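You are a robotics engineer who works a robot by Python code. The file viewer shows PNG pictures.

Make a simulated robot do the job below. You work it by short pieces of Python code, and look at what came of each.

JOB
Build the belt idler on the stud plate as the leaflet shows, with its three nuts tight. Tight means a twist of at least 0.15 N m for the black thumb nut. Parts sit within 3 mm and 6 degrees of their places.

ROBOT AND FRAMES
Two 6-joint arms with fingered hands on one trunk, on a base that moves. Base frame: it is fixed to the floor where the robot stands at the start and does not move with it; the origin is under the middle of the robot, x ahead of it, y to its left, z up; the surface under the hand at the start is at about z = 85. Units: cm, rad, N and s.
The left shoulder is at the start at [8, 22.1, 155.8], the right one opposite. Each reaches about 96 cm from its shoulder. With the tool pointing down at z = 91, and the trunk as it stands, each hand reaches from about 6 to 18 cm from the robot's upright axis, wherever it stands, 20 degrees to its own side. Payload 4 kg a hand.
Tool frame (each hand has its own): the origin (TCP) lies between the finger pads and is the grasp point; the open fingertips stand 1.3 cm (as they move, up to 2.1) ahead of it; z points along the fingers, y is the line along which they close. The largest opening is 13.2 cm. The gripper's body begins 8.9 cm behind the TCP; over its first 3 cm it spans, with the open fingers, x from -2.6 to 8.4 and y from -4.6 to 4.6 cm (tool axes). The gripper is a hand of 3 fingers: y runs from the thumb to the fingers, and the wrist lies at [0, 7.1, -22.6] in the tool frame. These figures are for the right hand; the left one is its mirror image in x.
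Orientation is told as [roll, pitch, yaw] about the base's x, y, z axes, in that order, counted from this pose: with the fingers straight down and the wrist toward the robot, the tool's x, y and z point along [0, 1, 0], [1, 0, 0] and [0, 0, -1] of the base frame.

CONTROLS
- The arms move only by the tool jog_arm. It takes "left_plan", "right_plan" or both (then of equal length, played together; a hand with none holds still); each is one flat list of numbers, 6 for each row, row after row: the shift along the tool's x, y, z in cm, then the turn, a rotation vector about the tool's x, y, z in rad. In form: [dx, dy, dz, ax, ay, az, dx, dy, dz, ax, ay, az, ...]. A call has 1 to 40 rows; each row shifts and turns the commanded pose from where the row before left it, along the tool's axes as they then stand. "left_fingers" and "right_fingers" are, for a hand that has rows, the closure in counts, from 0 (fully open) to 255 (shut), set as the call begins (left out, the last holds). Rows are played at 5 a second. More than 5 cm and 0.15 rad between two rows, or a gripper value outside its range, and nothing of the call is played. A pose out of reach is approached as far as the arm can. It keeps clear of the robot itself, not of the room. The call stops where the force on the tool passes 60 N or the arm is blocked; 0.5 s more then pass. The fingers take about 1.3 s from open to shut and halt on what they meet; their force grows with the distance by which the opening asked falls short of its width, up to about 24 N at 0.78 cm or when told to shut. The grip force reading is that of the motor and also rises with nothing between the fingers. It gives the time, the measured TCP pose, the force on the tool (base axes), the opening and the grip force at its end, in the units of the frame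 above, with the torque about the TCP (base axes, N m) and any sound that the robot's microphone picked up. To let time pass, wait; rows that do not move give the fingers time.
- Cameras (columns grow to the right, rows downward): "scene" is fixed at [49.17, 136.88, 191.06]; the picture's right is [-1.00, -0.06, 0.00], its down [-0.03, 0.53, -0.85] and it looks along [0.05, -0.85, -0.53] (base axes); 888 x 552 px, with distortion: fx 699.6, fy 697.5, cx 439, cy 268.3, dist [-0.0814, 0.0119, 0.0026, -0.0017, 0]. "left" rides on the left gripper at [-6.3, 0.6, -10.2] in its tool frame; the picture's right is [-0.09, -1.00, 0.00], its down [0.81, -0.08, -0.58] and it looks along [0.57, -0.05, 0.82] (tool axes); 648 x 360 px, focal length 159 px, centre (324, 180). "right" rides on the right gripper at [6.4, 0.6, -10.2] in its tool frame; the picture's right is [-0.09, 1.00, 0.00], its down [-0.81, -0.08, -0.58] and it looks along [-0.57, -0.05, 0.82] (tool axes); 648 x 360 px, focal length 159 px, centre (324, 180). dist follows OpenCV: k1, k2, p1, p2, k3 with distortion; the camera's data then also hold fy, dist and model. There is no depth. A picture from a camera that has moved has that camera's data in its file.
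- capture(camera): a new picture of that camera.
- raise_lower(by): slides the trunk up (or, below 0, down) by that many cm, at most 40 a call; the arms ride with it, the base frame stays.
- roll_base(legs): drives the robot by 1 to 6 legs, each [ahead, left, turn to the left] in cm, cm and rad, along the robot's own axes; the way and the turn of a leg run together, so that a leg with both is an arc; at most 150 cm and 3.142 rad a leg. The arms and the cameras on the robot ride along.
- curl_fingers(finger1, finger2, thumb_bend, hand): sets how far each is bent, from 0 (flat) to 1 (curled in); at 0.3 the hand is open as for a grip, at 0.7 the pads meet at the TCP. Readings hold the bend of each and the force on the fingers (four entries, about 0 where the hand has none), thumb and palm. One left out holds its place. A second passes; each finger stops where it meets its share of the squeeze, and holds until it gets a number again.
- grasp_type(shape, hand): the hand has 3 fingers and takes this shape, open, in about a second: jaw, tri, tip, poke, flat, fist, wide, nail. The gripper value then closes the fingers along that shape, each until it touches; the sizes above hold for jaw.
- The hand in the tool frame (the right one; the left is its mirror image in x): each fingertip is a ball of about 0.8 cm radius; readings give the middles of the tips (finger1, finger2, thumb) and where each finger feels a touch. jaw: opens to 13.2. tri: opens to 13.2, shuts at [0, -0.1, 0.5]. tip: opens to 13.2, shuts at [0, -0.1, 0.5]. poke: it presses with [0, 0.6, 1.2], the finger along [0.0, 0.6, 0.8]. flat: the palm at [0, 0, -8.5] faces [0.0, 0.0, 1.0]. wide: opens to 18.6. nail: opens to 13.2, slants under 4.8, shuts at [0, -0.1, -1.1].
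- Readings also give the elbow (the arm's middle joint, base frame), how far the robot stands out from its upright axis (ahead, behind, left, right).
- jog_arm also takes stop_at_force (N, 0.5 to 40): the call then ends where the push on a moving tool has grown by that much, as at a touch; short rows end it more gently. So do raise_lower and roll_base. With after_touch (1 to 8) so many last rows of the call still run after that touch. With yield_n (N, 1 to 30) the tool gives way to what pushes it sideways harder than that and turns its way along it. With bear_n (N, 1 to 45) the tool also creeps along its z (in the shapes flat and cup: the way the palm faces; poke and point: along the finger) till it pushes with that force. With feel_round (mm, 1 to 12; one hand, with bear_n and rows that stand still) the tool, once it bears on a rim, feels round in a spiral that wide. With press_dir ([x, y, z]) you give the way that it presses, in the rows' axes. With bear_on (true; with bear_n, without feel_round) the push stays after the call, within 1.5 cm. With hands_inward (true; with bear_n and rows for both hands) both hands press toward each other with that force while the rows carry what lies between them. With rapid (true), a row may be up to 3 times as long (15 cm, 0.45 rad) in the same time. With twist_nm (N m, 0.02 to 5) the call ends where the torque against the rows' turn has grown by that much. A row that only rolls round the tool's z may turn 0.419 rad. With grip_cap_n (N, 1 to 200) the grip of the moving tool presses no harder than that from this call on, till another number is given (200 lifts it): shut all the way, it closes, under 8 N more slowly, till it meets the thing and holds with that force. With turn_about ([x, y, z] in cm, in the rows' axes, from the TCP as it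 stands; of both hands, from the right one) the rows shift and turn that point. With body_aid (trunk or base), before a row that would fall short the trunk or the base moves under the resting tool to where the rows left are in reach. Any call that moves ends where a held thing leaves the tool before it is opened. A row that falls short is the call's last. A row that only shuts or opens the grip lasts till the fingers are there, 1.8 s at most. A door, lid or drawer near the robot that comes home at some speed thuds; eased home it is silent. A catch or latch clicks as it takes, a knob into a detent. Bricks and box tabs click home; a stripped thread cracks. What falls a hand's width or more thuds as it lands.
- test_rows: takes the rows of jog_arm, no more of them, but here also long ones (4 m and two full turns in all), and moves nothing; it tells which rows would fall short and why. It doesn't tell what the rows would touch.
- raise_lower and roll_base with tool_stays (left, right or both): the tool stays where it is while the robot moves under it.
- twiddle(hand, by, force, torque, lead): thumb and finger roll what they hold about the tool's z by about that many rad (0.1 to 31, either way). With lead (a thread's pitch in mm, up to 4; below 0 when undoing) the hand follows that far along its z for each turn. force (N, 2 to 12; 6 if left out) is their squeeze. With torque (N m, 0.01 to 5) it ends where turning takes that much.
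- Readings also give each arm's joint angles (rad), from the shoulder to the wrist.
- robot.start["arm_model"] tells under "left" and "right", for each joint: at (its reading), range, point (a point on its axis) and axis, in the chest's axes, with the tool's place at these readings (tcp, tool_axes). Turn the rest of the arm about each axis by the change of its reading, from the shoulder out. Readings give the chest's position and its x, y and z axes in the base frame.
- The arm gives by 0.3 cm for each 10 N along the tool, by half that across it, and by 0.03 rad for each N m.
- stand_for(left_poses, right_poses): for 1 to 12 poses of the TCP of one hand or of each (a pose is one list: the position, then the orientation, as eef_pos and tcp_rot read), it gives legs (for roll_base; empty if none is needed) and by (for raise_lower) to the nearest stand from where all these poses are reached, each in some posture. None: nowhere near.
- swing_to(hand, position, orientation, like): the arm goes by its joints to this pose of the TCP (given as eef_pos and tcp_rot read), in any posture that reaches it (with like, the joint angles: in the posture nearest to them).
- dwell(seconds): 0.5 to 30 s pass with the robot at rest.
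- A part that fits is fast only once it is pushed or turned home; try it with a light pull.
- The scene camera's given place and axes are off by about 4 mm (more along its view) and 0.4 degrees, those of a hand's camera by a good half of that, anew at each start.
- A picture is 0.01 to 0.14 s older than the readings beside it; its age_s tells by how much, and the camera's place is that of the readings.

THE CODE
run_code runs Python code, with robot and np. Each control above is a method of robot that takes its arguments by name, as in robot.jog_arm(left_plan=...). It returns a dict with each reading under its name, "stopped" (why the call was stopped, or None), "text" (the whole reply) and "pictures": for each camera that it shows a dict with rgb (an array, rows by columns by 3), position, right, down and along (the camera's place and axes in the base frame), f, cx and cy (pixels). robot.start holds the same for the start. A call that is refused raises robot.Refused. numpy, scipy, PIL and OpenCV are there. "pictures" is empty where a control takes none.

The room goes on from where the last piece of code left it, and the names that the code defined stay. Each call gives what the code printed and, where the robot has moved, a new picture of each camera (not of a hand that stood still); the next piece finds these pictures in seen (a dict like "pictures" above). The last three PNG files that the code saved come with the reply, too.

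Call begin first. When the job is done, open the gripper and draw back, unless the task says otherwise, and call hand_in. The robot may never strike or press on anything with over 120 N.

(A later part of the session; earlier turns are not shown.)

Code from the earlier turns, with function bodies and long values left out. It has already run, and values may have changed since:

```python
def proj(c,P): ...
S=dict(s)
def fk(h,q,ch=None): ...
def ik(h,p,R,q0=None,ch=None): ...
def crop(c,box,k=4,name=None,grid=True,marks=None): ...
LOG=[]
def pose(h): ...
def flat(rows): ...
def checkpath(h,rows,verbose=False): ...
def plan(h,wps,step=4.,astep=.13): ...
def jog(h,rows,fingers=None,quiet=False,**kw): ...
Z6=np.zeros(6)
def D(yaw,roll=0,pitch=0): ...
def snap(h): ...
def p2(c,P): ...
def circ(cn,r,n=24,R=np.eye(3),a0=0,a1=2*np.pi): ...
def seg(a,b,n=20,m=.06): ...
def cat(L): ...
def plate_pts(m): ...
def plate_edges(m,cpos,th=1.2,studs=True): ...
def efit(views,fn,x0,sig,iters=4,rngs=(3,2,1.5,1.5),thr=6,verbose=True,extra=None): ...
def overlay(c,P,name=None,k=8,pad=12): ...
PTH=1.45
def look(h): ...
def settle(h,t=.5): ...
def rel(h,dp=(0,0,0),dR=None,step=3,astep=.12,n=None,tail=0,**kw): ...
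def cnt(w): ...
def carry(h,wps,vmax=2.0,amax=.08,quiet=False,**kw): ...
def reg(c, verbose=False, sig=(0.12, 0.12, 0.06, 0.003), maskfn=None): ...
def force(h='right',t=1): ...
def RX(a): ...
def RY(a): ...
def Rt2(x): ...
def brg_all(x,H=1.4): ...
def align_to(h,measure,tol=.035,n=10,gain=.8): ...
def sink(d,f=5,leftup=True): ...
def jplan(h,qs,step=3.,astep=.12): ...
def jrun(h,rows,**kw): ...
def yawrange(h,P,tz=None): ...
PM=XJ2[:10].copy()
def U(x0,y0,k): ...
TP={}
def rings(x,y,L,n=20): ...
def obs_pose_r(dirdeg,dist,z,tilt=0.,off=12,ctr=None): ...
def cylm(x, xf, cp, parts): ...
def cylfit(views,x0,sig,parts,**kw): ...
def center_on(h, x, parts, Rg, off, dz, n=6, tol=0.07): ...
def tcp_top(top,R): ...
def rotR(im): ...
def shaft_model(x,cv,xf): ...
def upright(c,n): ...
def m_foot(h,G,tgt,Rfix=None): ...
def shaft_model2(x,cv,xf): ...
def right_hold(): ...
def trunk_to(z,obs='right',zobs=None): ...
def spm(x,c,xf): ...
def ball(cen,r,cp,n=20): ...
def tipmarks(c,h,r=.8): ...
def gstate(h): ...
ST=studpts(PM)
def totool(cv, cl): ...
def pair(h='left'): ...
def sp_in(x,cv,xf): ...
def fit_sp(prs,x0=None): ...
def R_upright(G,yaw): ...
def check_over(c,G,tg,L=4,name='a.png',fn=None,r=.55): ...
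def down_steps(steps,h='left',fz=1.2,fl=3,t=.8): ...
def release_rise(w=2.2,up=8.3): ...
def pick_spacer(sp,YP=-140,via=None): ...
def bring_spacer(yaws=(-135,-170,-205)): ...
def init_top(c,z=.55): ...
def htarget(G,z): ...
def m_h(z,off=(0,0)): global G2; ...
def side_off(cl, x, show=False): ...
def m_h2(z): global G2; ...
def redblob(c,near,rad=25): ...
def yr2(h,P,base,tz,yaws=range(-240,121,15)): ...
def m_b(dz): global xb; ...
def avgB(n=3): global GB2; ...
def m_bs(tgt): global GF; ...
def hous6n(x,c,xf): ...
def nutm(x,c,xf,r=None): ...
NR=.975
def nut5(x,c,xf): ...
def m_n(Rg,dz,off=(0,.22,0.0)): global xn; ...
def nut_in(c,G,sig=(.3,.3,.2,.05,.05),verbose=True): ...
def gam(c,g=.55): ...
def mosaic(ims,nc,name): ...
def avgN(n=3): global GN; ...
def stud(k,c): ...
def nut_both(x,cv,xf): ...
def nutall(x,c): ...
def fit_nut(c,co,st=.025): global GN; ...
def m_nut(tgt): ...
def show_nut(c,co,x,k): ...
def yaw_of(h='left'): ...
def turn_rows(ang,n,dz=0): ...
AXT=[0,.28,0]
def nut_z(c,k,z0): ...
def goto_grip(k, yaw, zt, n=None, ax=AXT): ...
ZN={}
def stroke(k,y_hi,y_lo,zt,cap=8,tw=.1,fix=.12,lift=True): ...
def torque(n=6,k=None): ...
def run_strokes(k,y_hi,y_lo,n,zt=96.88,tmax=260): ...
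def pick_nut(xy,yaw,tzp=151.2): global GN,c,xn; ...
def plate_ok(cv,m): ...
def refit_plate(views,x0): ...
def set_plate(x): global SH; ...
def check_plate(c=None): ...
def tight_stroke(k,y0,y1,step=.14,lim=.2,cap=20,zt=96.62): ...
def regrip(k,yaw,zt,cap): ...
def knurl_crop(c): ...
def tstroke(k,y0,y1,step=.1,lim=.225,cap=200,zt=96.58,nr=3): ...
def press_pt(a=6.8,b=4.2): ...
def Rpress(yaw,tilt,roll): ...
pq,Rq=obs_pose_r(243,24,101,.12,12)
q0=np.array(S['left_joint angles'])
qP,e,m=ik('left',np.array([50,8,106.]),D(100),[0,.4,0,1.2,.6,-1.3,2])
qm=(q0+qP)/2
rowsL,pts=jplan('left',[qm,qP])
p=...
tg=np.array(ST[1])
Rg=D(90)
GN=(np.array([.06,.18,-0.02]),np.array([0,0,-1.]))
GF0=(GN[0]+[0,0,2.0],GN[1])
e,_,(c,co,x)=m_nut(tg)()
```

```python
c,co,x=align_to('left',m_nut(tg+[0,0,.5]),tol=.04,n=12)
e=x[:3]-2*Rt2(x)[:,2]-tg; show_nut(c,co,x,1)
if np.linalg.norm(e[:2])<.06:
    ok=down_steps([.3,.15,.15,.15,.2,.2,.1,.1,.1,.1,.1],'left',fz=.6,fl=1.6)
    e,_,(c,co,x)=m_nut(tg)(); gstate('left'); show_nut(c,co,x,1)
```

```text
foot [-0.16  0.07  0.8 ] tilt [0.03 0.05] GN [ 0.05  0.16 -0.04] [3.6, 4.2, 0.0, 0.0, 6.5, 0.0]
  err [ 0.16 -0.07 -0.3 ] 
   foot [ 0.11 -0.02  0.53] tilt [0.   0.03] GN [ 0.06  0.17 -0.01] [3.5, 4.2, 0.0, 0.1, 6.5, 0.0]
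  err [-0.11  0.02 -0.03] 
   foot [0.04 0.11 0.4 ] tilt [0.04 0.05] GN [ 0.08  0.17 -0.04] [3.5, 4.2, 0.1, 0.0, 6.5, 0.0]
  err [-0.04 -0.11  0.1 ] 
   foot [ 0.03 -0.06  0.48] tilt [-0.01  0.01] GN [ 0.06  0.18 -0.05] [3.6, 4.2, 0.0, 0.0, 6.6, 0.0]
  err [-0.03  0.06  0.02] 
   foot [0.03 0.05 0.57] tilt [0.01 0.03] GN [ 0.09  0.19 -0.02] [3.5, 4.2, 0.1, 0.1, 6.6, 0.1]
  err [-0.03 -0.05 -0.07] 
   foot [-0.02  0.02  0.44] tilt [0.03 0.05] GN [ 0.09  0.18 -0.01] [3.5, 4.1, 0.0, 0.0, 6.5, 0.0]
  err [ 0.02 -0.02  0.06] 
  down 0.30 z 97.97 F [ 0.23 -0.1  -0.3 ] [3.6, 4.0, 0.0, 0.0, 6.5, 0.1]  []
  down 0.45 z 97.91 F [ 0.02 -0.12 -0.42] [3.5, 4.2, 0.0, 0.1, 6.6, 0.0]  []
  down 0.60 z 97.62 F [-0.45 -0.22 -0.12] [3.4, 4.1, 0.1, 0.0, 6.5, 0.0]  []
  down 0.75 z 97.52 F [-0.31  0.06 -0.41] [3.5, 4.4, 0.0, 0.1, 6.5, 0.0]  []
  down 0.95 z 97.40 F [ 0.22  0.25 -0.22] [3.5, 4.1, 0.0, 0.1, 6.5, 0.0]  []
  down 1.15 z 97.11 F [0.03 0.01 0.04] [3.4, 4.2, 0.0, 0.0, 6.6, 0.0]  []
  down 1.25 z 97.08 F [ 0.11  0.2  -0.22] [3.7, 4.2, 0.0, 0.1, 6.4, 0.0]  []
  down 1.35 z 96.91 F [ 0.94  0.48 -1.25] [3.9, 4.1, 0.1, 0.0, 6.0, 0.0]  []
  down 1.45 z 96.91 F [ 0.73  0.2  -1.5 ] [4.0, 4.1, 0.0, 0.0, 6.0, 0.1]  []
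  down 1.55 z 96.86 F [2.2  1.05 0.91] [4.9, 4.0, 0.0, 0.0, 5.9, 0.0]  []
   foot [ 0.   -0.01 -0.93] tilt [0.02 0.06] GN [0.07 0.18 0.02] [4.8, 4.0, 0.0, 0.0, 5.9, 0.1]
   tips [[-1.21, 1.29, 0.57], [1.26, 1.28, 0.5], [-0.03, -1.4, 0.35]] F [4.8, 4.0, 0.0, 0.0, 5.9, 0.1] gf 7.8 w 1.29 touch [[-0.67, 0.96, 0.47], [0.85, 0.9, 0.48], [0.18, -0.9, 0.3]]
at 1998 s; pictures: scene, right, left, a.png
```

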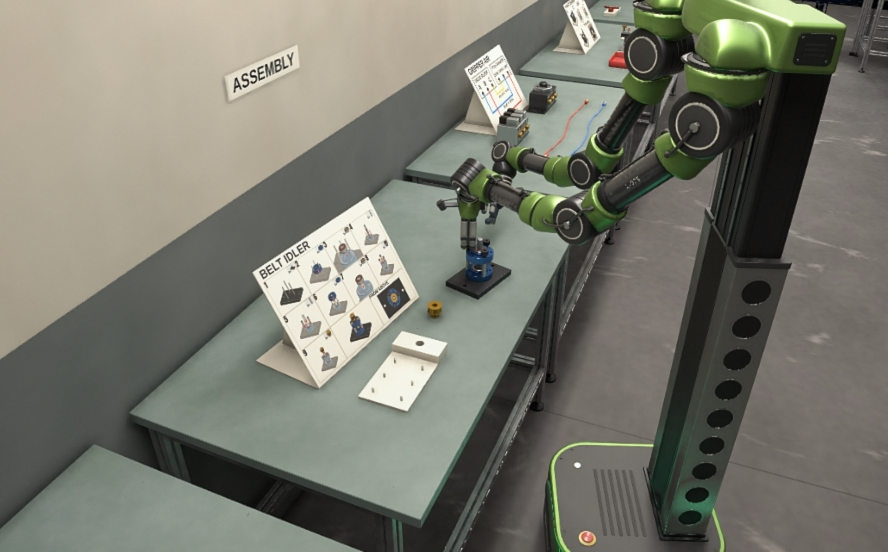

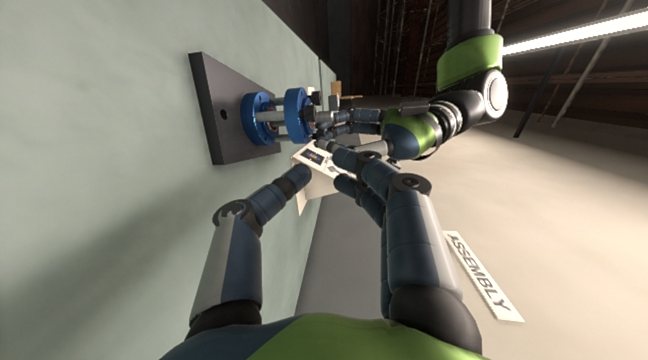

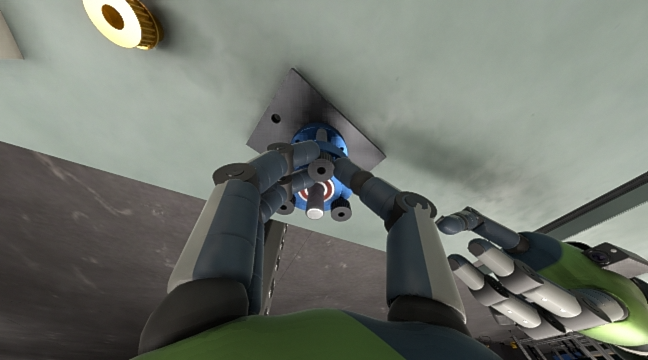

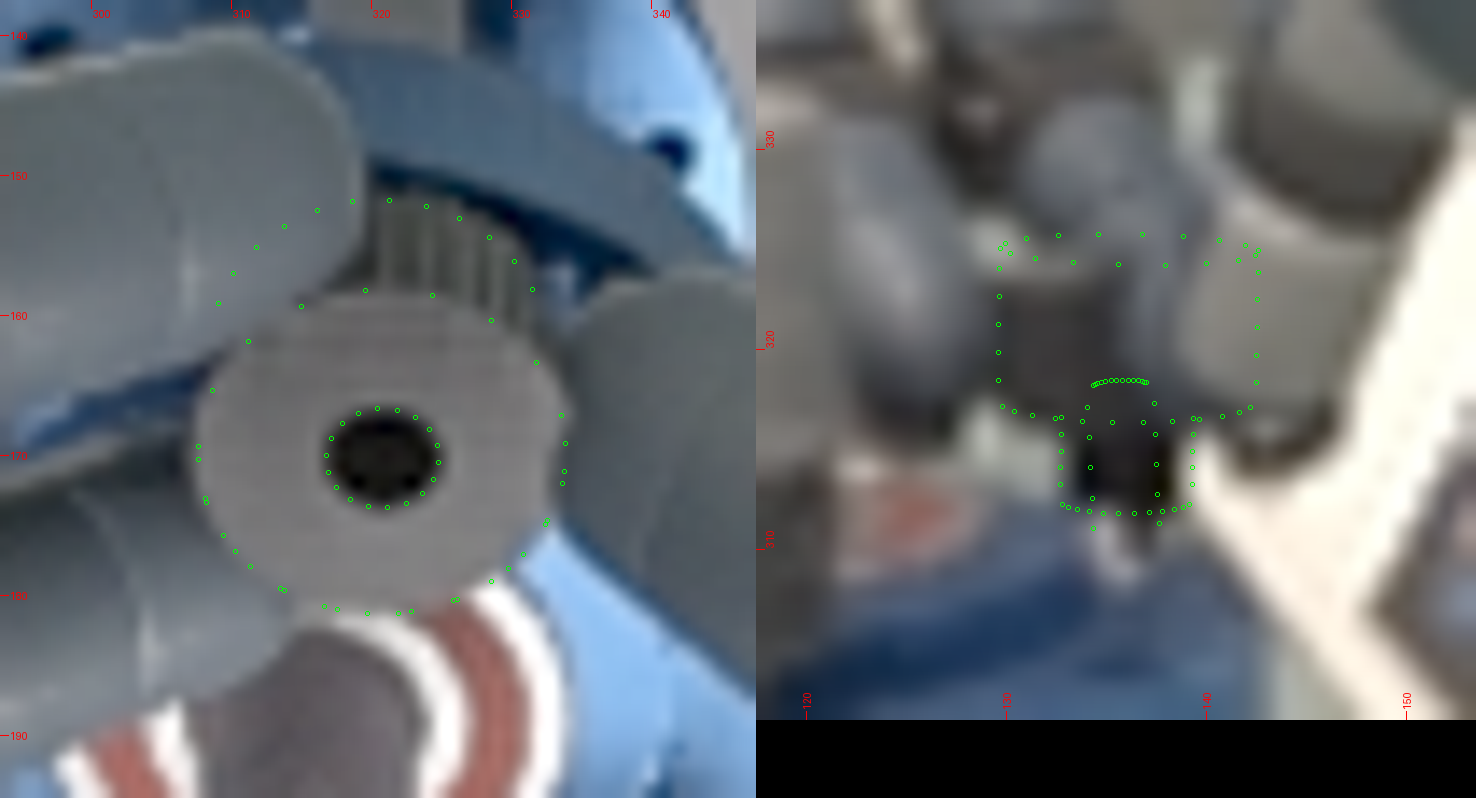

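```python
print(robot.test_rows(left_plan=flat(turn_rows(np.radians(48),6)))['text'][:80],checkpath('left',turn_rows(np.radians(48),6)))
AXT[:]=[0.02,.24,0]
r=jog('left',turn_rows(np.radians(46),6)+[Z6],turn_about=AXT,twist_nm=.1); torque(2)
ZN[1]=96.82
run_strokes(1,94,43,9); check_plate(look('right'))
```

```text
every row is in reach
left fingertips at the last pose, as now bent (base frame) (np.float64(0.0), np.float64(0.39), array([-0.74,  0.91,  0.  ,  0.43,  0.7 , -1.46,  1.34]))
left t 1999.4 pos [ 50.41 -26.17  96.59] rot [-0.004, -0.005, 0.764] F [-0.2, 0.0, 1.9] M [0.0, 0.01, 0.02] w 1.22 gf 7.9 stop None
   F [-0.2   0.06  1.53] M [0.03, -0.025, 0.01] about stud 0.010 Mz list [0.02, 0.0] [3.8, 4.3, 0.1, 0.1, 6.5, 0.1]
t2010 ztop 96.636 e [0.09 0.04 0.05] reg [-0.209, -0.02, -0.004] grip [3.7, 2.6, 5.3] F0 [0.0, 0.9, 1.2] | yaw 43 z 96.63 F [-0.5, 6.1, 2.9] Mz 0.02 6.6  
t2019 ztop 96.608 e [ 0.1   0.05 -0.04] reg [-0.141, 0.024, -0.003] grip [3.9, 3.8, 7.4] F0 [0.2, -0.3, -0.1] | yaw 43 z 96.76 F [-0.2, -0.7, -1.4] Mz 0.03 7.3  
t2027 ztop 96.680 e [ 0.02 -0.01  0.12] reg [-0.091, 0.023, -0.005] grip [3.6, 2.3, 5.6] F0 [0.0, -0.5, -0.3] | yaw 43 z 96.76 F [0.5, 1.1, 1.6] Mz 0.02 5.7  
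t2036 ztop 96.641 e [-0.18 -0.05  0.06] reg [-0.041, 0.104, -0.006] grip [2.6, 1.5, 4.1] F0 [0.4, -0.3, -1.1] | yaw 43 z 96.72 F [1.1, 4.3, -0.3] Mz 0.04 5.0  
t2046 ztop 96.656 e [-0.05 -0.08 -0.01] reg [-0.091, 0.059, -0.007] grip [2.6, 2.2, 4.5] F0 [0.8, 0.4, -0.3] | yaw 43 z 96.71 F [-1.4, 2.3, 0.5] Mz 0.01 6.1  
t2055 ztop 96.628 e [ 0.06  0.04 -0.05] reg [-0.09, 0.055, -0.006] grip [3.2, 1.8, 4.7] F0 [-0.1, 0.4, -0.4] | yaw 43 z 96.61 F [1.4, 2.3, -0.3] Mz 0.03 4.8  
t2064 ztop 96.505 e [0.11 0.1  0.03] reg [-0.15, 0.082, -0.005] grip [2.6, 2.5, 4.1] F0 [0.8, 0.7, -0.2] | yaw 42 z 96.68 F [-2.7, 4.4, 2.1] Mz 0.03 7.0  
t2073 ztop 96.625 e [0.01 0.08 0.02] reg [-0.174, 0.018, -0.004] grip [3.8, 3.1, 5.1] F0 [0.4, 2.0, 0.0] | yaw 43 z 96.70 F [-1.3, 2.3, -0.9] Mz 0.01 6.7  
t2082 ztop 96.506 e [-0.03  0.06 -0.08] reg [-0.13, 0.051, -0.003] grip [4.9, 3.0, 8.8] F0 [0.5, -1.4, -0.2] | yaw 42 z 96.44 F [-3.1, -0.9, 1.2] Mz 0.02 9.7  
   plate check: shift [ 0.09 -0.22] turn deg -0.16 n 114
at 2082 s; pictures: scene, left
```

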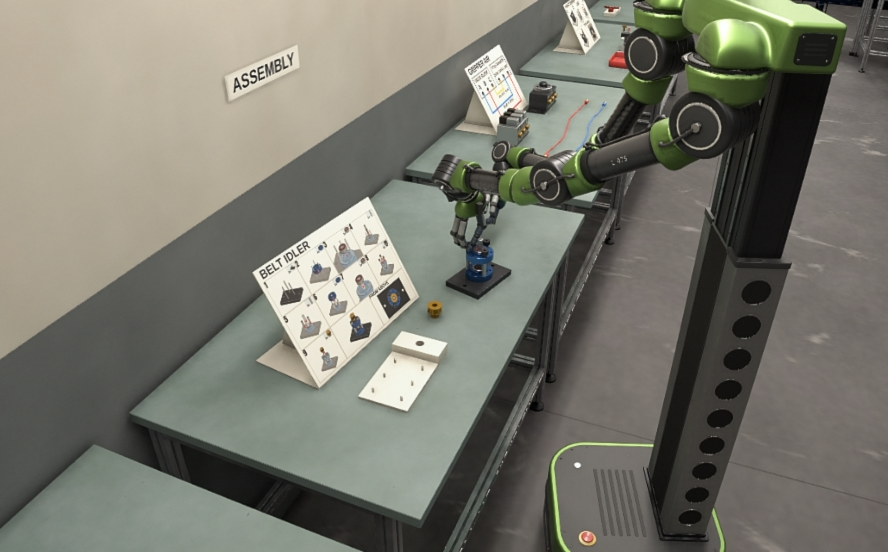

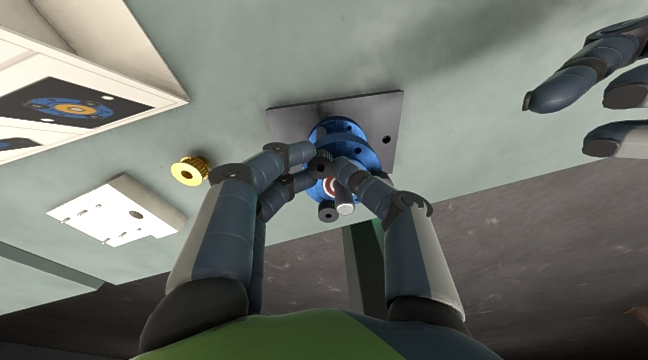

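```python
jog('left',[Z6,[0,0,-.4,0,0,0]],fingers=cnt(2.8),quiet=True); goto_grip(1,94,97.3); goto_grip(1,94,97.3)
c=reg(settle('left'),True); co=reg(look('right'),True)
def nut_free(x,cv,xf):
    xx=np.r_[x[:3],0,0]; xxf=np.r_[xf[:3],0,0]
    if cv['hand']=='left': return cylm(xx,xxf,cv['position'],[('full',0,0,NR),('full',0,0,.3),('near',1.2,0,NR)])
    return cylm(xx,xxf,cv['position'],[('side',1.3,1.8,.5),('near',1.2,0,NR),('near',2.0,0,.5)])
x=efit([c,co],nut_free,np.r_[ST[1][:2],96.68],[.2,.2,.3]); print(x-ST[1],nut_z(c,1,96.7))
P,Tn=plate_edges(PM,c['position'],PTH)
x5=np.r_[x,0,0]; uv=proj(co,ST[1]+[0,0,.0]); box=(uv[0]-18,uv[1]-18,uv[0]+18,uv[1]+18)
mosaic([overlay(gam(c,.7),np.vstack([P[c['ok']],nut_free(x,c,x)[0]]),k=6,pad=8),rotR(crop(gam(co,.7),box,20,marks=p2(co,np.vstack([nutall(x5,co),stud(1,co)]))))],2,'a.png')
```

```text
fit [47.099, -25.719, 86.507, -2.185] 
 sd [0.01, 0.009, 0.036, 0.002] n 64 / 68 cost 31.2
fit [47.4, -26.036, 86.323, -2.185] 
 sd [0.011, 0.019, 0.016, 0.001] n 91 / 104 cost 20.7
fit [50.574, -26.154, 96.671] 
 sd [0.01, 0.006, 0.017] n 76 / 82 cost 42.8
[ 0.16 -0.06  0.86] 96.46736867714735
at 2086 s; pictures: scene, left, a.png
```

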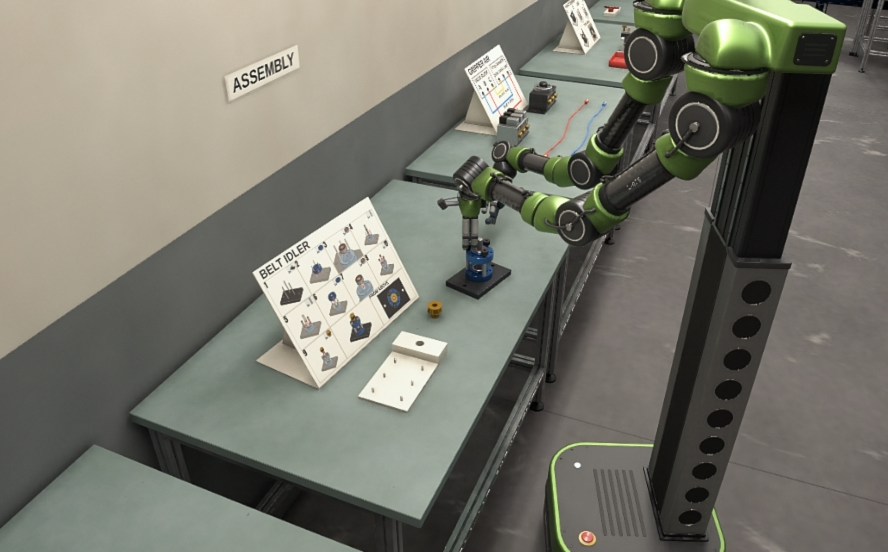

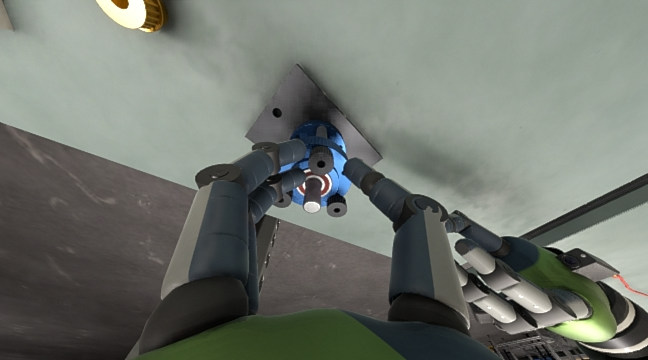

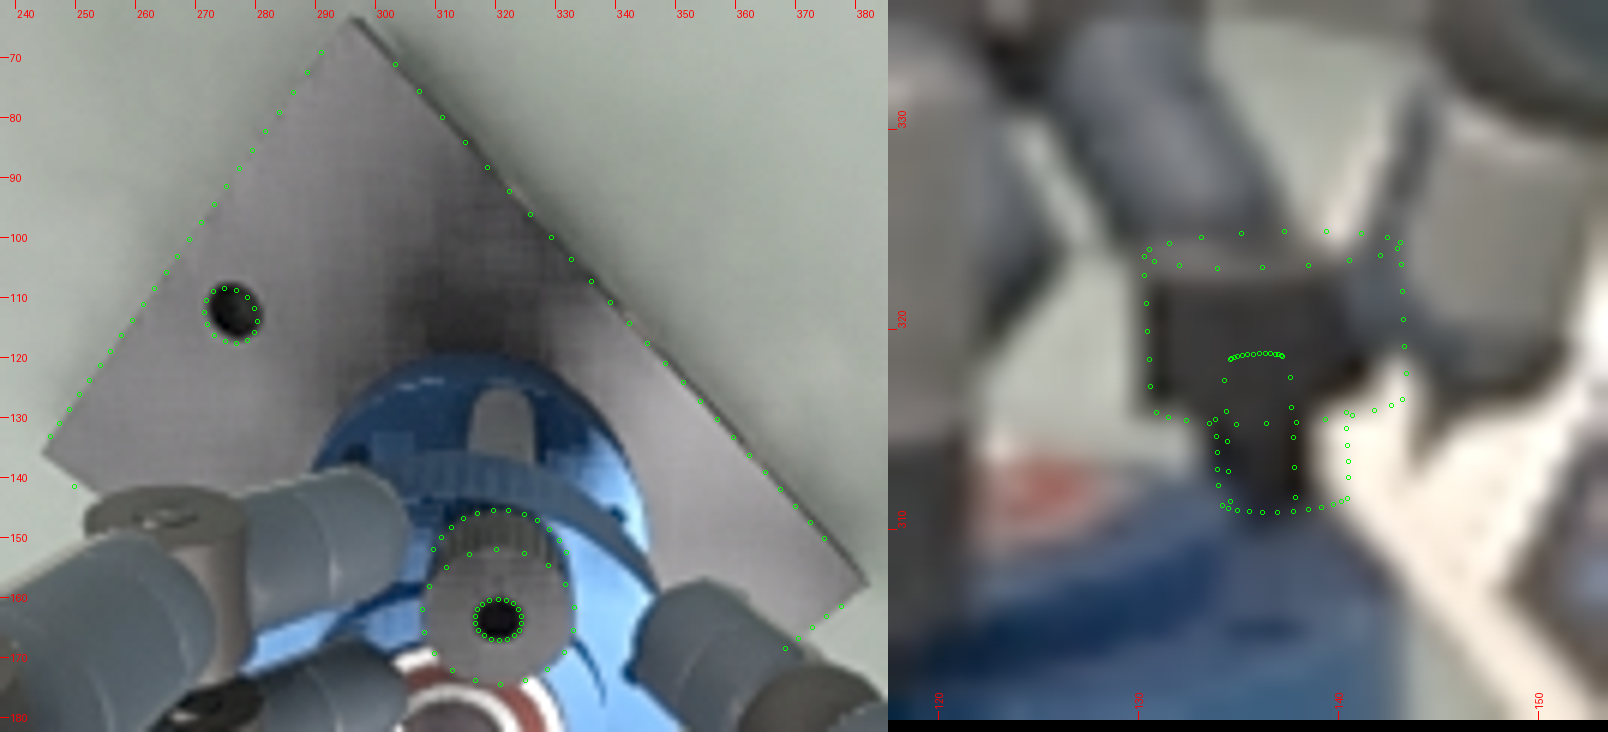

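```python
plate_edges_old=plate_edges
def plate_edges(m,cpos,th=1.2,studs=True):
    cs,hs,ss=plate_pts(m); cs0,_,_=plate_pts(PM); L=[]; c0=np.array(PM[:3])
    for i in range(4):
        a,b=cs[i],cs[(i+1)%4]; mid=(cs0[i]+cs0[(i+1)%4])/2; nn=mid-c0; nn/=np.linalg.norm(nn)
        d=(cpos-mid)@nn; hgt=cpos[2]-mid[2]
        px=159*th*d/(d*d+hgt*hgt)
        dz=np.array([0,0,-th if px>2.6 else 0])
        L.append(seg(a+dz,b+dz,24))
    L+=[circ(h,m[7],14) for h in hs]
    return cat(L)
c=reg(look('left'),True); x=efit([c,co],nut_free,np.r_[ST[1][:2],96.68],[.2,.2,.3]); print(x-ST[1],nut_z(c,1,96.7))
ZN[1]=96.68
run_strokes(1,94,46,8,tmax=230); check_plate(look('right'))
```

```text
fit [47.194, -25.786, 86.498, -2.186] 
 sd [0.009, 0.009, 0.031, 0.001] n 60 / 65 cost 16.1
fit [50.483, -26.083, 96.69] 
 sd [0.009, 0.006, 0.015] n 75 / 82 cost 30.5
[0.07 0.01 0.88] 96.62787397236822
t2092 ztop 96.599 e [ 0.01 -0.04 -0.01] reg [0.03, -0.018, -0.003] grip [2.9, 1.9, 6.3] F0 [0.1, -1.2, -0.4] | yaw 46 z 96.74 F [-2.1, -1.0, -0.4] Mz 0.02 8.8  
t2099 ztop 96.615 e [-0.01 -0.02 -0.04] reg [-0.098, 0.002, -0.004] grip [3.1, 2.1, 6.2] F0 [-0.1, -2.5, 0.6] | yaw 46 z 96.82 F [-1.2, 1.8, 0.3] Mz 0.03 6.4  
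t2107 ztop 96.630 e [-0.06 -0.08 -0.1 ] reg [-0.138, -0.136, -0.003] grip [3.1, 2.1, 5.2] F0 [0.6, 0.1, -0.9] | yaw 46 z 96.69 F [1.5, 2.3, 0.1] Mz 0.0 5.8  
t2114 ztop 96.622 e [-0.11  0.02  0.07] reg [-0.011, 0.02, -0.003] grip [5.1, 2.6, 6.4] F0 [-1.4, 0.7, 0.1] | yaw 46 z 96.82 F [-2.2, 2.6, -0.2] Mz 0.03 7.7  
t2121 ztop 96.566 e [ 0.   -0.05  0.05] reg [-0.021, -0.049, -0.004] grip [3.9, 3.3, 7.5] F0 [0.7, -0.9, -0.6] | yaw 46 z 96.75 F [-0.8, -1.5, 0.4] Mz 0.03 8.0  
t2128 ztop 96.563 e [-0.05 -0.08 -0.11] reg [-0.028, 0.125, -0.003] grip [4.2, 2.3, 6.9] F0 [0.2, -0.6, -0.3] | yaw 46 z 96.52 F [3.3, 1.8, 0.3] Mz -0.01 7.2  
t2136 ztop 96.535 e [-0.07 -0.02 -0.1 ] reg [-0.013, -0.105, -0.003] grip [4.7, 3.3, 8.4] F0 [0.5, -0.1, -0.2] | yaw 46 z 96.60 F [0.4, 3.4, -0.3] Mz 0.05 6.2  
t2145 ztop 96.508 e [ 0.14  0.03 -0.04] reg [-0.054, 0.05, -0.005] grip [3.5, 3.4, 6.9] F0 [0.6, -0.5, -0.7] | yaw 46 z 96.58 F [-2.7, 0.7, 0.5] Mz 0.04 7.2  
   plate check: shift [ 0.09 -0.21] turn deg -0.15 n 99
at 2145 s; pictures: scene, left
```

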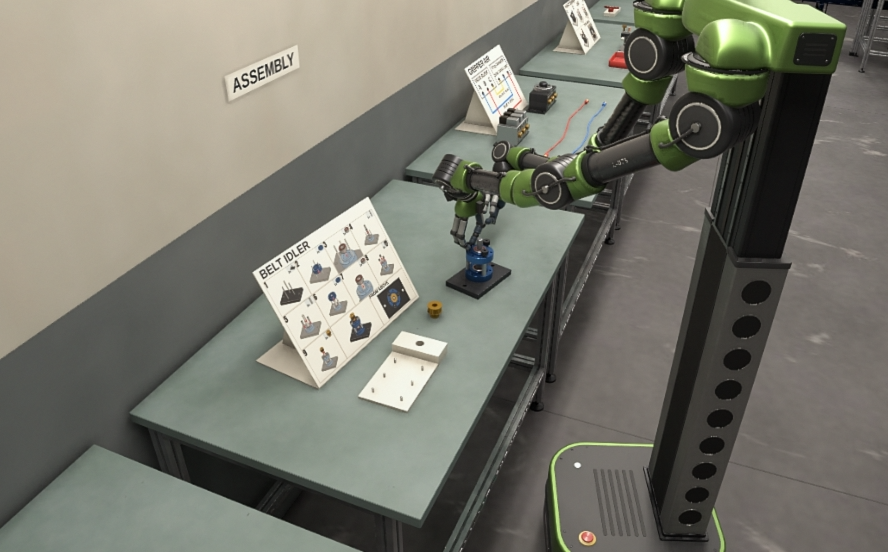

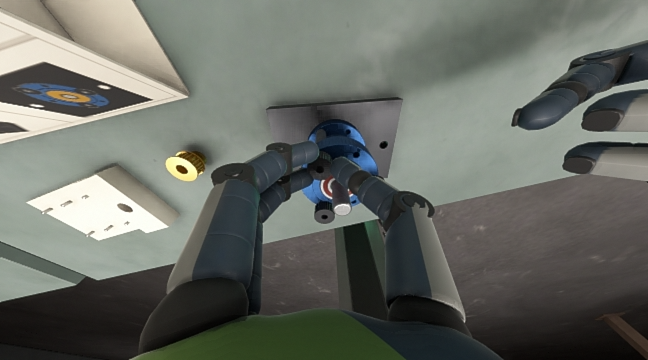

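```python
run_strokes(1,94,46,11,zt=96.85,tmax=280); check_plate(look('right'))
```

```text
t2153 ztop 96.540 e [-0.1   0.02 -0.01] reg [-0.042, -0.054, -0.004] grip [3.2, 2.3, 5.0] F0 [-0.2, 0.2, 0.1] | yaw 46 z 96.73 F [-0.5, 3.4, 0.3] Mz 0.01 6.4  
t2162 ztop 96.535 e [ 0.05 -0.01 -0.03] reg [-0.06, 0.043, -0.003] grip [3.8, 4.3, 6.3] F0 [0.0, 1.1, 0.3] | yaw 46 z 96.56 F [1.2, 1.9, 1.3] Mz 0.03 6.2  
t2170 ztop 96.540 e [-0.06 -0.01 -0.05] reg [-0.071, -0.056, -0.003] grip [3.1, 1.2, 4.0] F0 [0.5, 0.0, -0.2] | yaw 46 z 96.59 F [0.3, 3.7, -0.3] Mz 0.01 4.6  
t2177 ztop 96.495 e [-0.02  0.08  0.01] reg [-0.012, -0.047, -0.004] grip [3.2, 2.9, 7.0] F0 [0.7, -1.6, 0.2] | yaw 46 z 96.53 F [-2.3, 2.3, 0.1] Mz 0.05 7.7  
t2184 ztop 96.466 e [ 0.02 -0.08  0.07] reg [-0.091, 0.034, -0.003] grip [3.9, 2.4, 6.3] F0 [0.1, -0.4, -0.3] | yaw 46 z 96.64 F [-1.2, 2.1, 0.4] Mz 0.02 6.8  
t2193 ztop 96.472 e [-0.02  0.06 -0.03] reg [0.035, 0.061, -0.003] grip [3.4, 3.3, 5.0] F0 [-0.7, 0.4, 0.3] | yaw 46 z 96.55 F [-2.5, 2.5, 0.8] Mz 0.03 7.0  
t2201 ztop 96.464 e [ 0.   -0.01 -0.1 ] reg [-0.03, -0.031, -0.002] grip [3.0, 1.5, 4.2] F0 [0.9, -0.2, -0.8] | yaw 45 z 96.65 F [-1.0, 2.3, 0.6] Mz 0.03 5.4  
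t2209 ztop 96.424 e [ 0.08  0.07 -0.1 ] reg [-0.23, -0.083, -0.003] grip [2.9, 2.6, 3.5] F0 [0.5, 1.4, 0.0] | yaw 46 z 96.76 F [0.3, 3.0, 0.8] Mz 0.01 4.7  
t2217 ztop 96.445 e [-0.12 -0.01 -0.02] reg [-0.155, -0.035, -0.003] grip [3.9, 2.5, 6.5] F0 [-0.1, -1.4, -0.7] | yaw 46 z 96.65 F [-0.5, 1.1, -0.1] Mz 0.06 7.3  
t2225 ztop 96.420 e [-0.06  0.03  0.05] reg [-0.048, -0.0, -0.005] grip [3.3, 2.1, 5.8] F0 [0.3, -1.6, 0.3] | yaw 46 z 96.64 F [-0.6, -0.1, 3.0] Mz 0.03 8.5  
t2233 ztop 96.404 e [ 0.   -0.07 -0.08] reg [-0.1, -0.069, -0.004] grip [3.9, 1.7, 6.2] F0 [-0.3, -0.5, 0.3] | yaw 46 z 96.61 F [-0.2, 2.1, 0.7] Mz 0.01 6.8  
   plate check: shift [ 0.09 -0.22] turn deg -0.19 n 105
at 2233 s; pictures: scene
```

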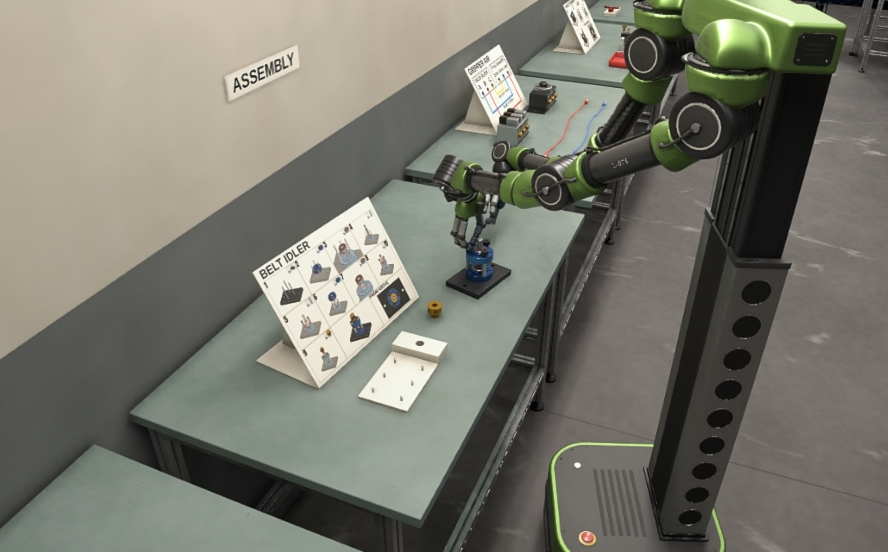

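```python
run_strokes(1,94,46,6,zt=96.85,tmax=280); check_plate(look('right'))
```

```text
t2240 ztop 96.354 e [ 0.02  0.02 -0.01] reg [-0.077, 0.027, -0.003] grip [2.9, 2.2, 5.5] F0 [0.1, -0.7, -0.6] | yaw 46 z 96.70 F [-1.2, 2.1, -0.5] Mz 0.05 6.4  
t2249 ztop 96.386 e [-0.04  0.02 -0.01] reg [0.001, -0.081, -0.004] grip [5.9, 3.2, 6.4] F0 [-0.8, 3.5, 0.3] | yaw 46 z 96.76 F [-2.9, 6.8, 0.0] Mz 0.1 6.1  
   F [-2.9   6.49 -0.14] M [0.027, -0.027, 0.083] about stud 0.068 Mz list [0.09, 0.08, 0.08] [5.0, 9.4, 0.0, 0.1, 6.0, 0.0]
TORQUE
   plate check: shift [ 0.09 -0.22] turn deg -0.20 n 104
at 2251 s; pictures: scene
```

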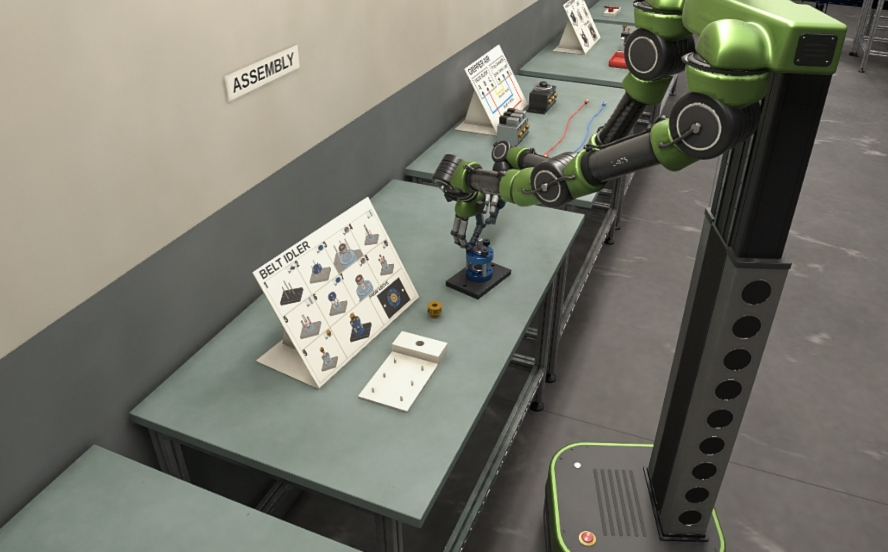

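```python
jog('left',[Z6,[0,0,-.5,0,0,0]],fingers=cnt(2.6),quiet=True); goto_grip(1,80,97.4)
jog('right',[Z6]*4,fingers=255,quiet=True); gstate('right')
RP=Rpress(70,50,0); PP=press_pt(7.3,4.8); tb=np.array(S['right_fingertips'][2]); pP=PP+[0,0,.85]-RP@tb; print(PP,pP)
back=np.array([np.cos(np.radians(250)),np.sin(np.radians(250)),0])
wps=[(pP+back*5+[0,0,7],RP),(pP+back*1.5+[0,0,2.5],RP)]
rows=plan('right',wps); print(checkpath('right',rows),robot.test_rows(right_plan=flat(rows))['text'][:300])
carry('right',wps,vmax=1.2,quiet=True)
cr_=settle('right'); cs=snap('scene') if False else None
P,Tn=plate_edges(PM,cr_['position'],PTH); overlay(gam(cr_,.8),np.vstack([P,[PP]]),'a.png',k=5,pad=30)
```

```text
tips [[1.17, 0.18, 0.4], [-1.17, 0.22, 0.48], [-0.01, -0.06, 0.11]] F [0.0, 0.0, 0.1, 0.1, 0.0, 0.1] gf 23.9 w 0.0 touch [[1.08, 1.53, 0.6], [-0.88, 1.62, 0.51], [-0.01, -1.83, 0.43]]
[ 47.06 -34.55  86.54] [ 47.04 -34.57  87.51]
(np.float64(0.0), np.float64(0.15), array([ 0.55,  0.1 ,  0.  ,  1.52, -0.  , -1.63, -1.78])) every row is in reach
right fingertips at the last pose, as now bent (base frame): [[45.6, -35.2, 89.8], [47.8, -36.1, 89.8], [46.6, -36.1, 89.8]]
at 2262 s; pictures: scene, right, left, a.png
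```

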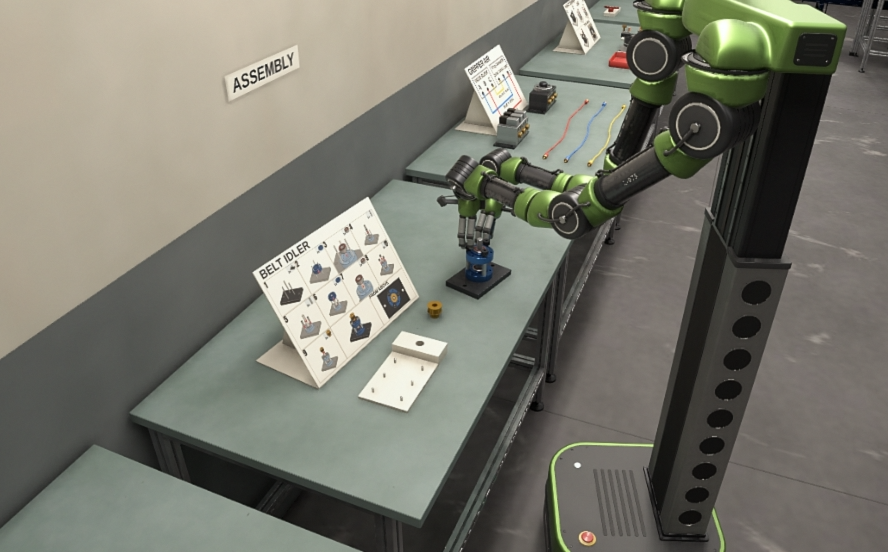

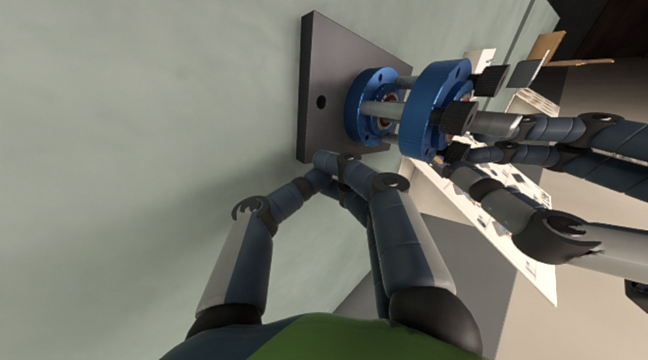

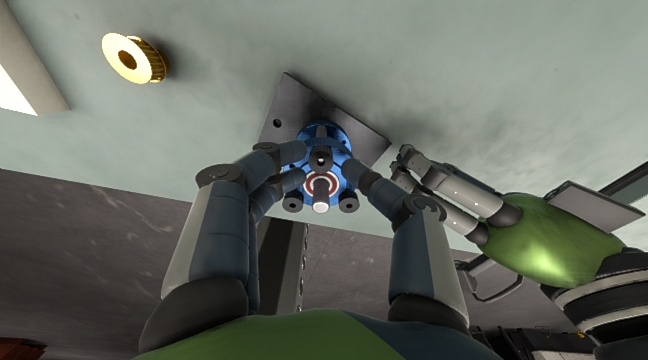

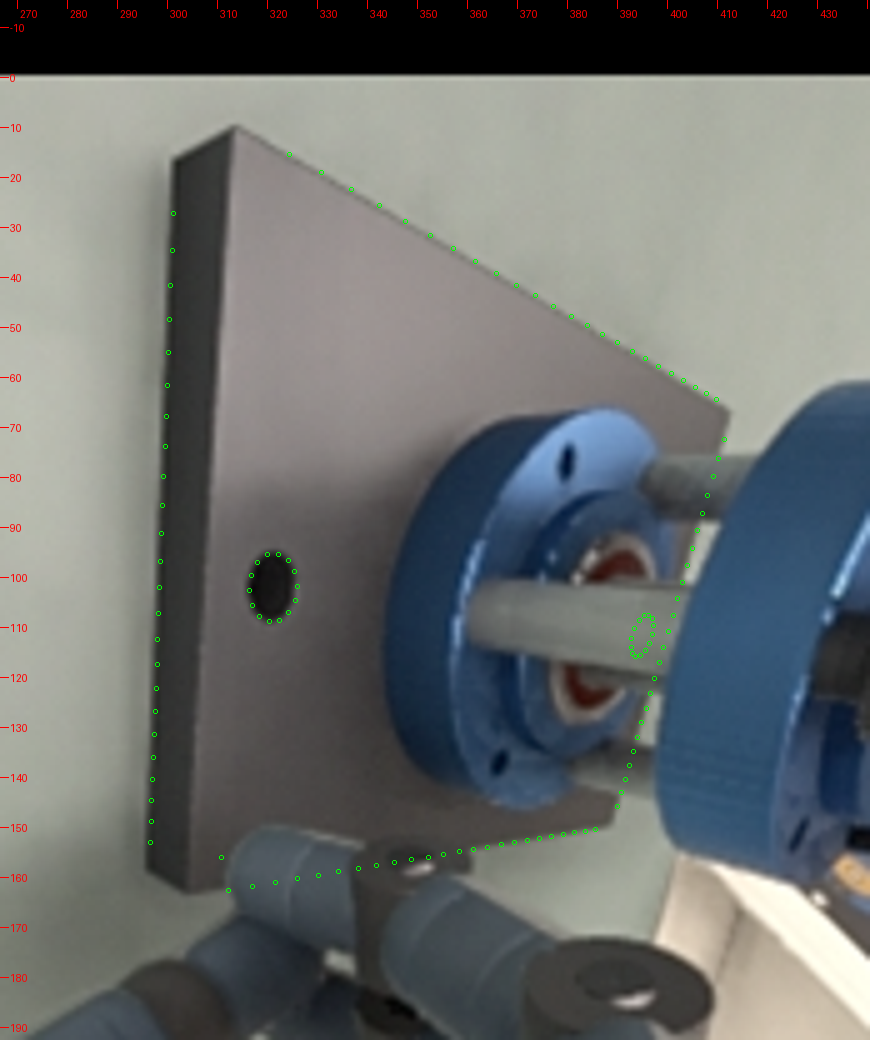

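```python
PP=press_pt(6.9,3.8); pP=PP+[0,0,.85]-RP@np.array([0,.1,.4])
carry('right',[(pP+[0,0,1.3],RP)],vmax=.6,quiet=True)
r=rel('right',[0,0,-2.0],step=.2,stop_at_force=3); gstate('right')
R=pose('right')[1]; dn=(R.T@np.array([0,0,-1.])).tolist()
r=jog('right',[Z6]*12,bear_n=12,press_dir=dn,bear_on=True); gstate('right'); print(r['text'][-600:]); force('right')
print([np.round(pose('right')[0]+pose('right')[1]@np.array(t),2) for t in S['right_fingertips']])
check_plate(look('right')); check_plate(look('left'))
```

```text
right t 2265.5 pos [ 46.36 -33.96  87.65] rot [0.003, -0.705, 1.218] F [0.3, 0.9, 3.5] M [0.0, -0.03, -0.02] w 0.0 gf 11.5 stop stopped in row 9 (right hand): the force on the tool changed by as much as was asked; the commanded pose now lies on the row's line, as far along as the tool got
   tips [[1.24, 0.27, 0.35], [-1.14, 0.28, 0.35], [-0.01, -0.06, 0.11]] F [0.0, 0.0, 0.0, 0.0, 0.0, 0.0] gf 11.5 w 0.0 touch [[1.08, 1.53, 0.6], [-0.88, 1.62, 0.51], [-0.01, -1.83, 0.43]]
right t 2268.1 pos [ 46.34 -34.33  87.42] rot [-0.001, -0.706, 1.218] F [-1.8, -0.5, 11.0] M [-0.01, 0.04, 0.01] w 0.0 gf 5.0 stop None
   tips [[1.14, 0.61, 0.53], [-1.21, 0.52, 0.57], [0.0, 0.09, 0.07]] F [0.1, 0.0, 0.0, 0.0, 19.6, 0.0] gf 5.0 w 0.0 touch [None, None, [-0.02, -0.06, 0.64]]
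1, 0.71]
right_finger forces: [0.1, 0.0, 0.0, 0.0, 19.6, 0.0]
right_fingertips: [[1.14, 0.61, 0.53], [-1.21, 0.52, 0.57], [0.0, 0.09, 0.07]]
right_touch: [-, -, [-0.02, -0.06, 0.64]]
right_joint angles: [0.529, 0.075, 0.0, 1.489, 0.007, -1.564, -1.749]
right_elbow: [13.58, -25.41, 113.21]
right joints allow a turn about the tool's z of: [0.873, -1.047]
trunk travel left (down, up): [-75.8, 8.2]
robot x, y, heading: [-0.06, -0.16, -0.002]
stands out: [59.5, 29.0, 32.0, 48.1]
chest position: [0.1, -0.21, 150.51]
chest axes: [[1.0, -0.0019, -0.0012], [0.0019, 1.0, 0.0011], [0.0012, -0.0011, 1.0]]
   meanF [-1.65, -0.58, 11.2] M [0.01, 0.01, -0.03] fingers [0.0, 0.0, 0.1, 0.0, 19.5, 0.0] w 0.0
[array([ 45.55, -33.18,  87.41]), array([ 47.74, -34.03,  87.32]), array([ 46.38, -34.22,  87.43])]
   plate check: shift [ 0.03 -0.06] turn deg -0.17 n 76
   plate check: shift [-0.02 -0.02] turn deg -0.16 n 55
at 2269 s; pictures: scene, right
```

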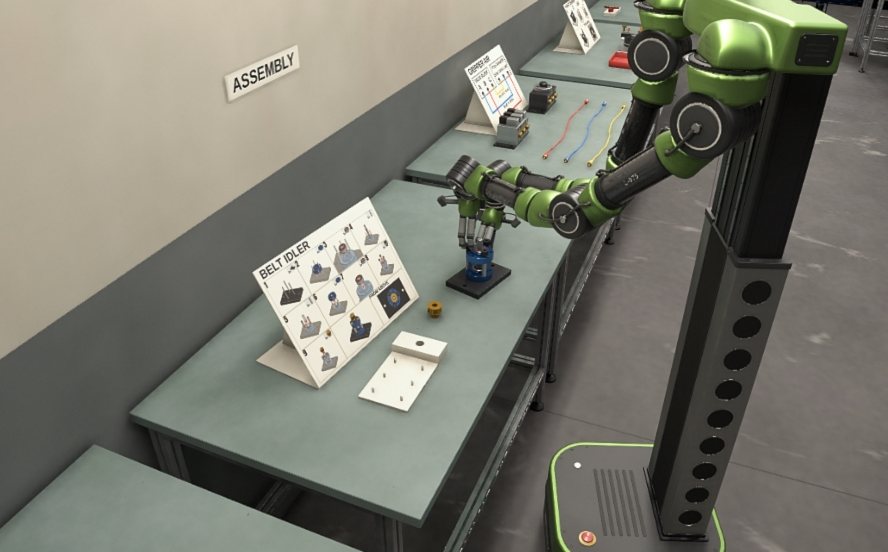

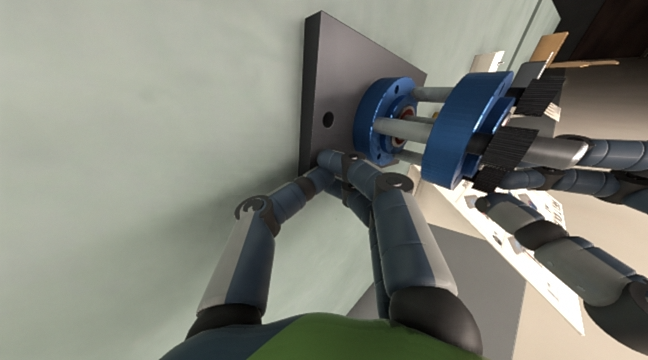

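```python
M=tstroke(1,91,47,step=.13,zt=96.58); print(M,S['right_wrist_force'])
if M<.21: M=tstroke(1,91,47,step=.13,zt=96.58); print(M,S['right_wrist_force'])
```

```text
e [ 0.04 -0.04  0.03] regd [-0.15 -0.09 -0.03 -0.  ] ztop 96.45356977432454 [0.0, 0.0, 0.1, 0.1, 0.1, 0.0]
   tips [[-1.17, 1.3, 0.82], [1.15, 1.36, 0.73], [0.02, -1.53, 0.54]] F [0.0, 0.0, 0.1, 0.0, 0.1, 0.0] gf 24.1 w 0.12 touch [[-0.77, 1.07, 0.55], [0.65, 1.07, 0.49], [-0.02, -0.61, 0.41]]
   F [3.58 1.85 4.83] M [0.17, 0.085, 0.01] about stud 0.019 Mz list [-0.04, 0.06] [0.0, 0.1, 0.1, 0.0, 0.0, 0.0]
  yaw 83.5 m0 0.05 M 0.074 F [5.66, 0.42, 1.75] w 0.14 [0.0, 0.1, 0.0, 0.1, 0.0, 0.1] plate 0.00  
0.07370827431394637 [-2.3, -0.3, 12.1]
e [ 0.04  0.03 -0.02] regd [-0.09 -0.11 -0.05 -0.  ] ztop 96.42483237404609 [0.0, 0.0, 0.2, 0.1, 0.1, 0.1]
   tips [[-1.23, 1.38, 0.81], [1.24, 1.43, 0.67], [-0.04, -1.55, 0.5]] F [0.0, 0.0, 0.0, 0.0, 0.0, 0.0] gf 24.1 w 0.2 touch [[-0.77, 1.07, 0.55], [0.65, 1.07, 0.49], [-0.02, -0.61, 0.41]]
   F [1.58 2.29 3.72] M [0.125, 0.035, -0.05] about stud -0.046 Mz list [-0.09, -0.01] [0.0, 0.0, 0.0, 0.1, 0.1, 0.0]
  yaw 83.5 m0 0.04 M 0.070 F [2.66, 3.46, 3.08] w 0.18 [0.0, 0.1, 0.1, 0.0, 0.1, 0.0] plate 0.00  
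0.06969353636451045 [0.2, 1.2, 12.0]
at 2291 s; pictures: scene, left
```

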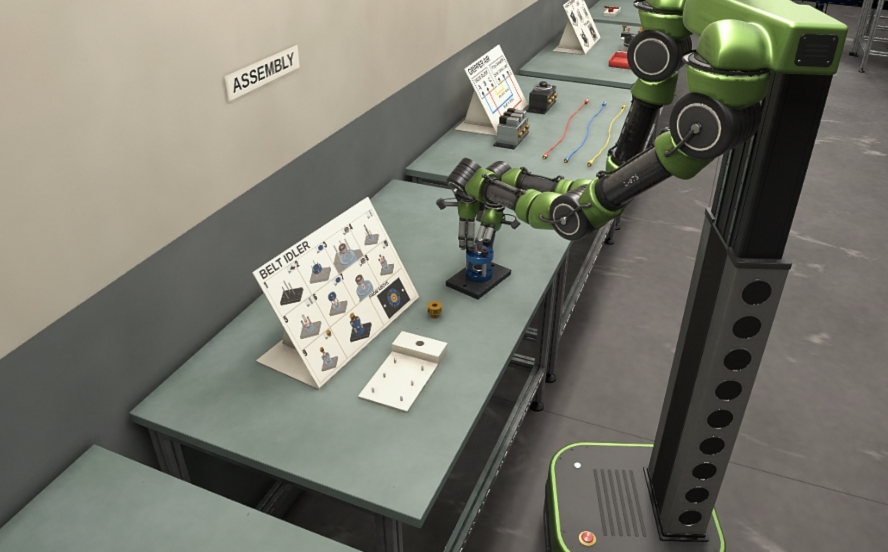

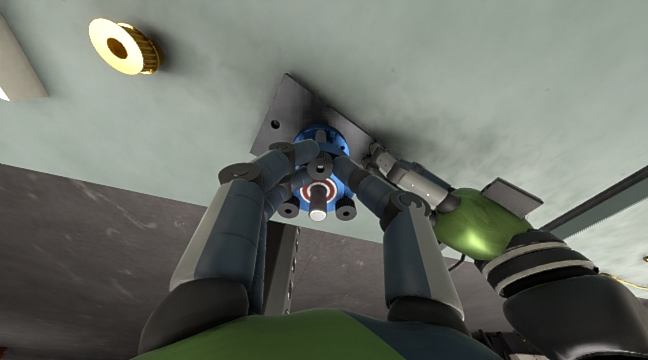

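```python
c=reg(look('left')); co=reg(look('right')); print(c['tp'],c['regd'],co['regd'],S['left_bend'],S['left_shape'],S['left_fingertips'])
print(LOG[-1][:1500])
x5=np.r_[ST[1][:2],96.4,0,0]; uv=proj(co,ST[1]); 
mosaic([overlay(gam(c,.6),np.vstack([tipmarks(c,'left',.8),nut_free(x5,c,x5)[0]]),k=12,pad=12),rotR(crop(gam(co,.6),(uv[0]-45,uv[1]-45,uv[0]+45,uv[1]+45),9,marks=p2(co,nutall(x5,co))))],2,'a.png')
```

```text
[ 50.61 -26.39  96.82] [-0.07 -0.   -0.    0.  ] [-0.09 -0.2  -0.03 -0.  ] [0.66, 0.65, 0.69] jaw [[-1.2, 1.3, 0.71], [1.25, 1.54, 0.73], [-0.03, -1.44, 0.68]]
time: 2289.8
left_eef_pos: [50.41, -26.47, 96.78]
left_tcp_rot: [0.001, 0.004, 1.459]
left_wrist_force: [2.2, 2.8, 3.6]
left_moment: [0.12, 0.04, 0.04]
left_gripper_width: 0.19
left_finger_force: 23.8
left_shape: jaw
left_bend: [0.66, 0.65, 0.69]
left_finger forces: [0.0, 0.1, 0.1, 0.1, 0.0, 0.1]
left_fingertips: [[-1.2, 1.3, 0.71], [1.24, 1.43, 0.67], [-0.03, -1.44, 0.68]]
left_joint angles: [-0.763, 0.641, 0.0, 0.939, 0.588, -1.173, 2.105]
left_elbow: [26.5, 4.54, 122.76]
right_eef_pos: [46.47, -34.0, 87.2]
right_tcp_rot: [-0.007, -0.705, 1.223]
right_wrist_force: [1.1, 0.8, 11.3]
right_still pressing with: 12
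right_moment: [0.1, -0.02, 0.0]
right_gripper_width: 0.0
right_finger_force: 5.2
right_shape: jaw
right_bend: [0.67, 0.67, 0.76]
right_finger forces: [2.1, 1.6, 0.0, 0.1, 7.7, 0.0]
right_fingertips: [[1.18, 1.05, 0.73], [-1.17, 1.07, 0.72], [-0.04, 0.34, -0.07]]
right_touch: [[1.23, 1.04, 1.58], [-0.94, 0.92, 1.56], [0.09, -0.32, 0.44]]
right_joint angles: [0.527, 0.073, 0.0, 1.482, 0.009, -1.548, -1.749]
right_elbow: [13.56, -25.26, 113.34]
left joints allow a turn about the tool's z of: [0.698, -0.698]
trunk travel left (down, up): [-75.8, 8.2]
robot x, y, heading: [-0.06, -0.16, -0.002]
stands out: [59.6, 29.0, 32.2, 47.9]
chest position: [0.18, -0.08, 150.43]
chest axes: [[1.0, -0.0018, -0.0016], [0.0018, 1.0, 0.0002], [0.0016, -0.0002, 1.0]]
at 2291 s; pictures: a.png
```

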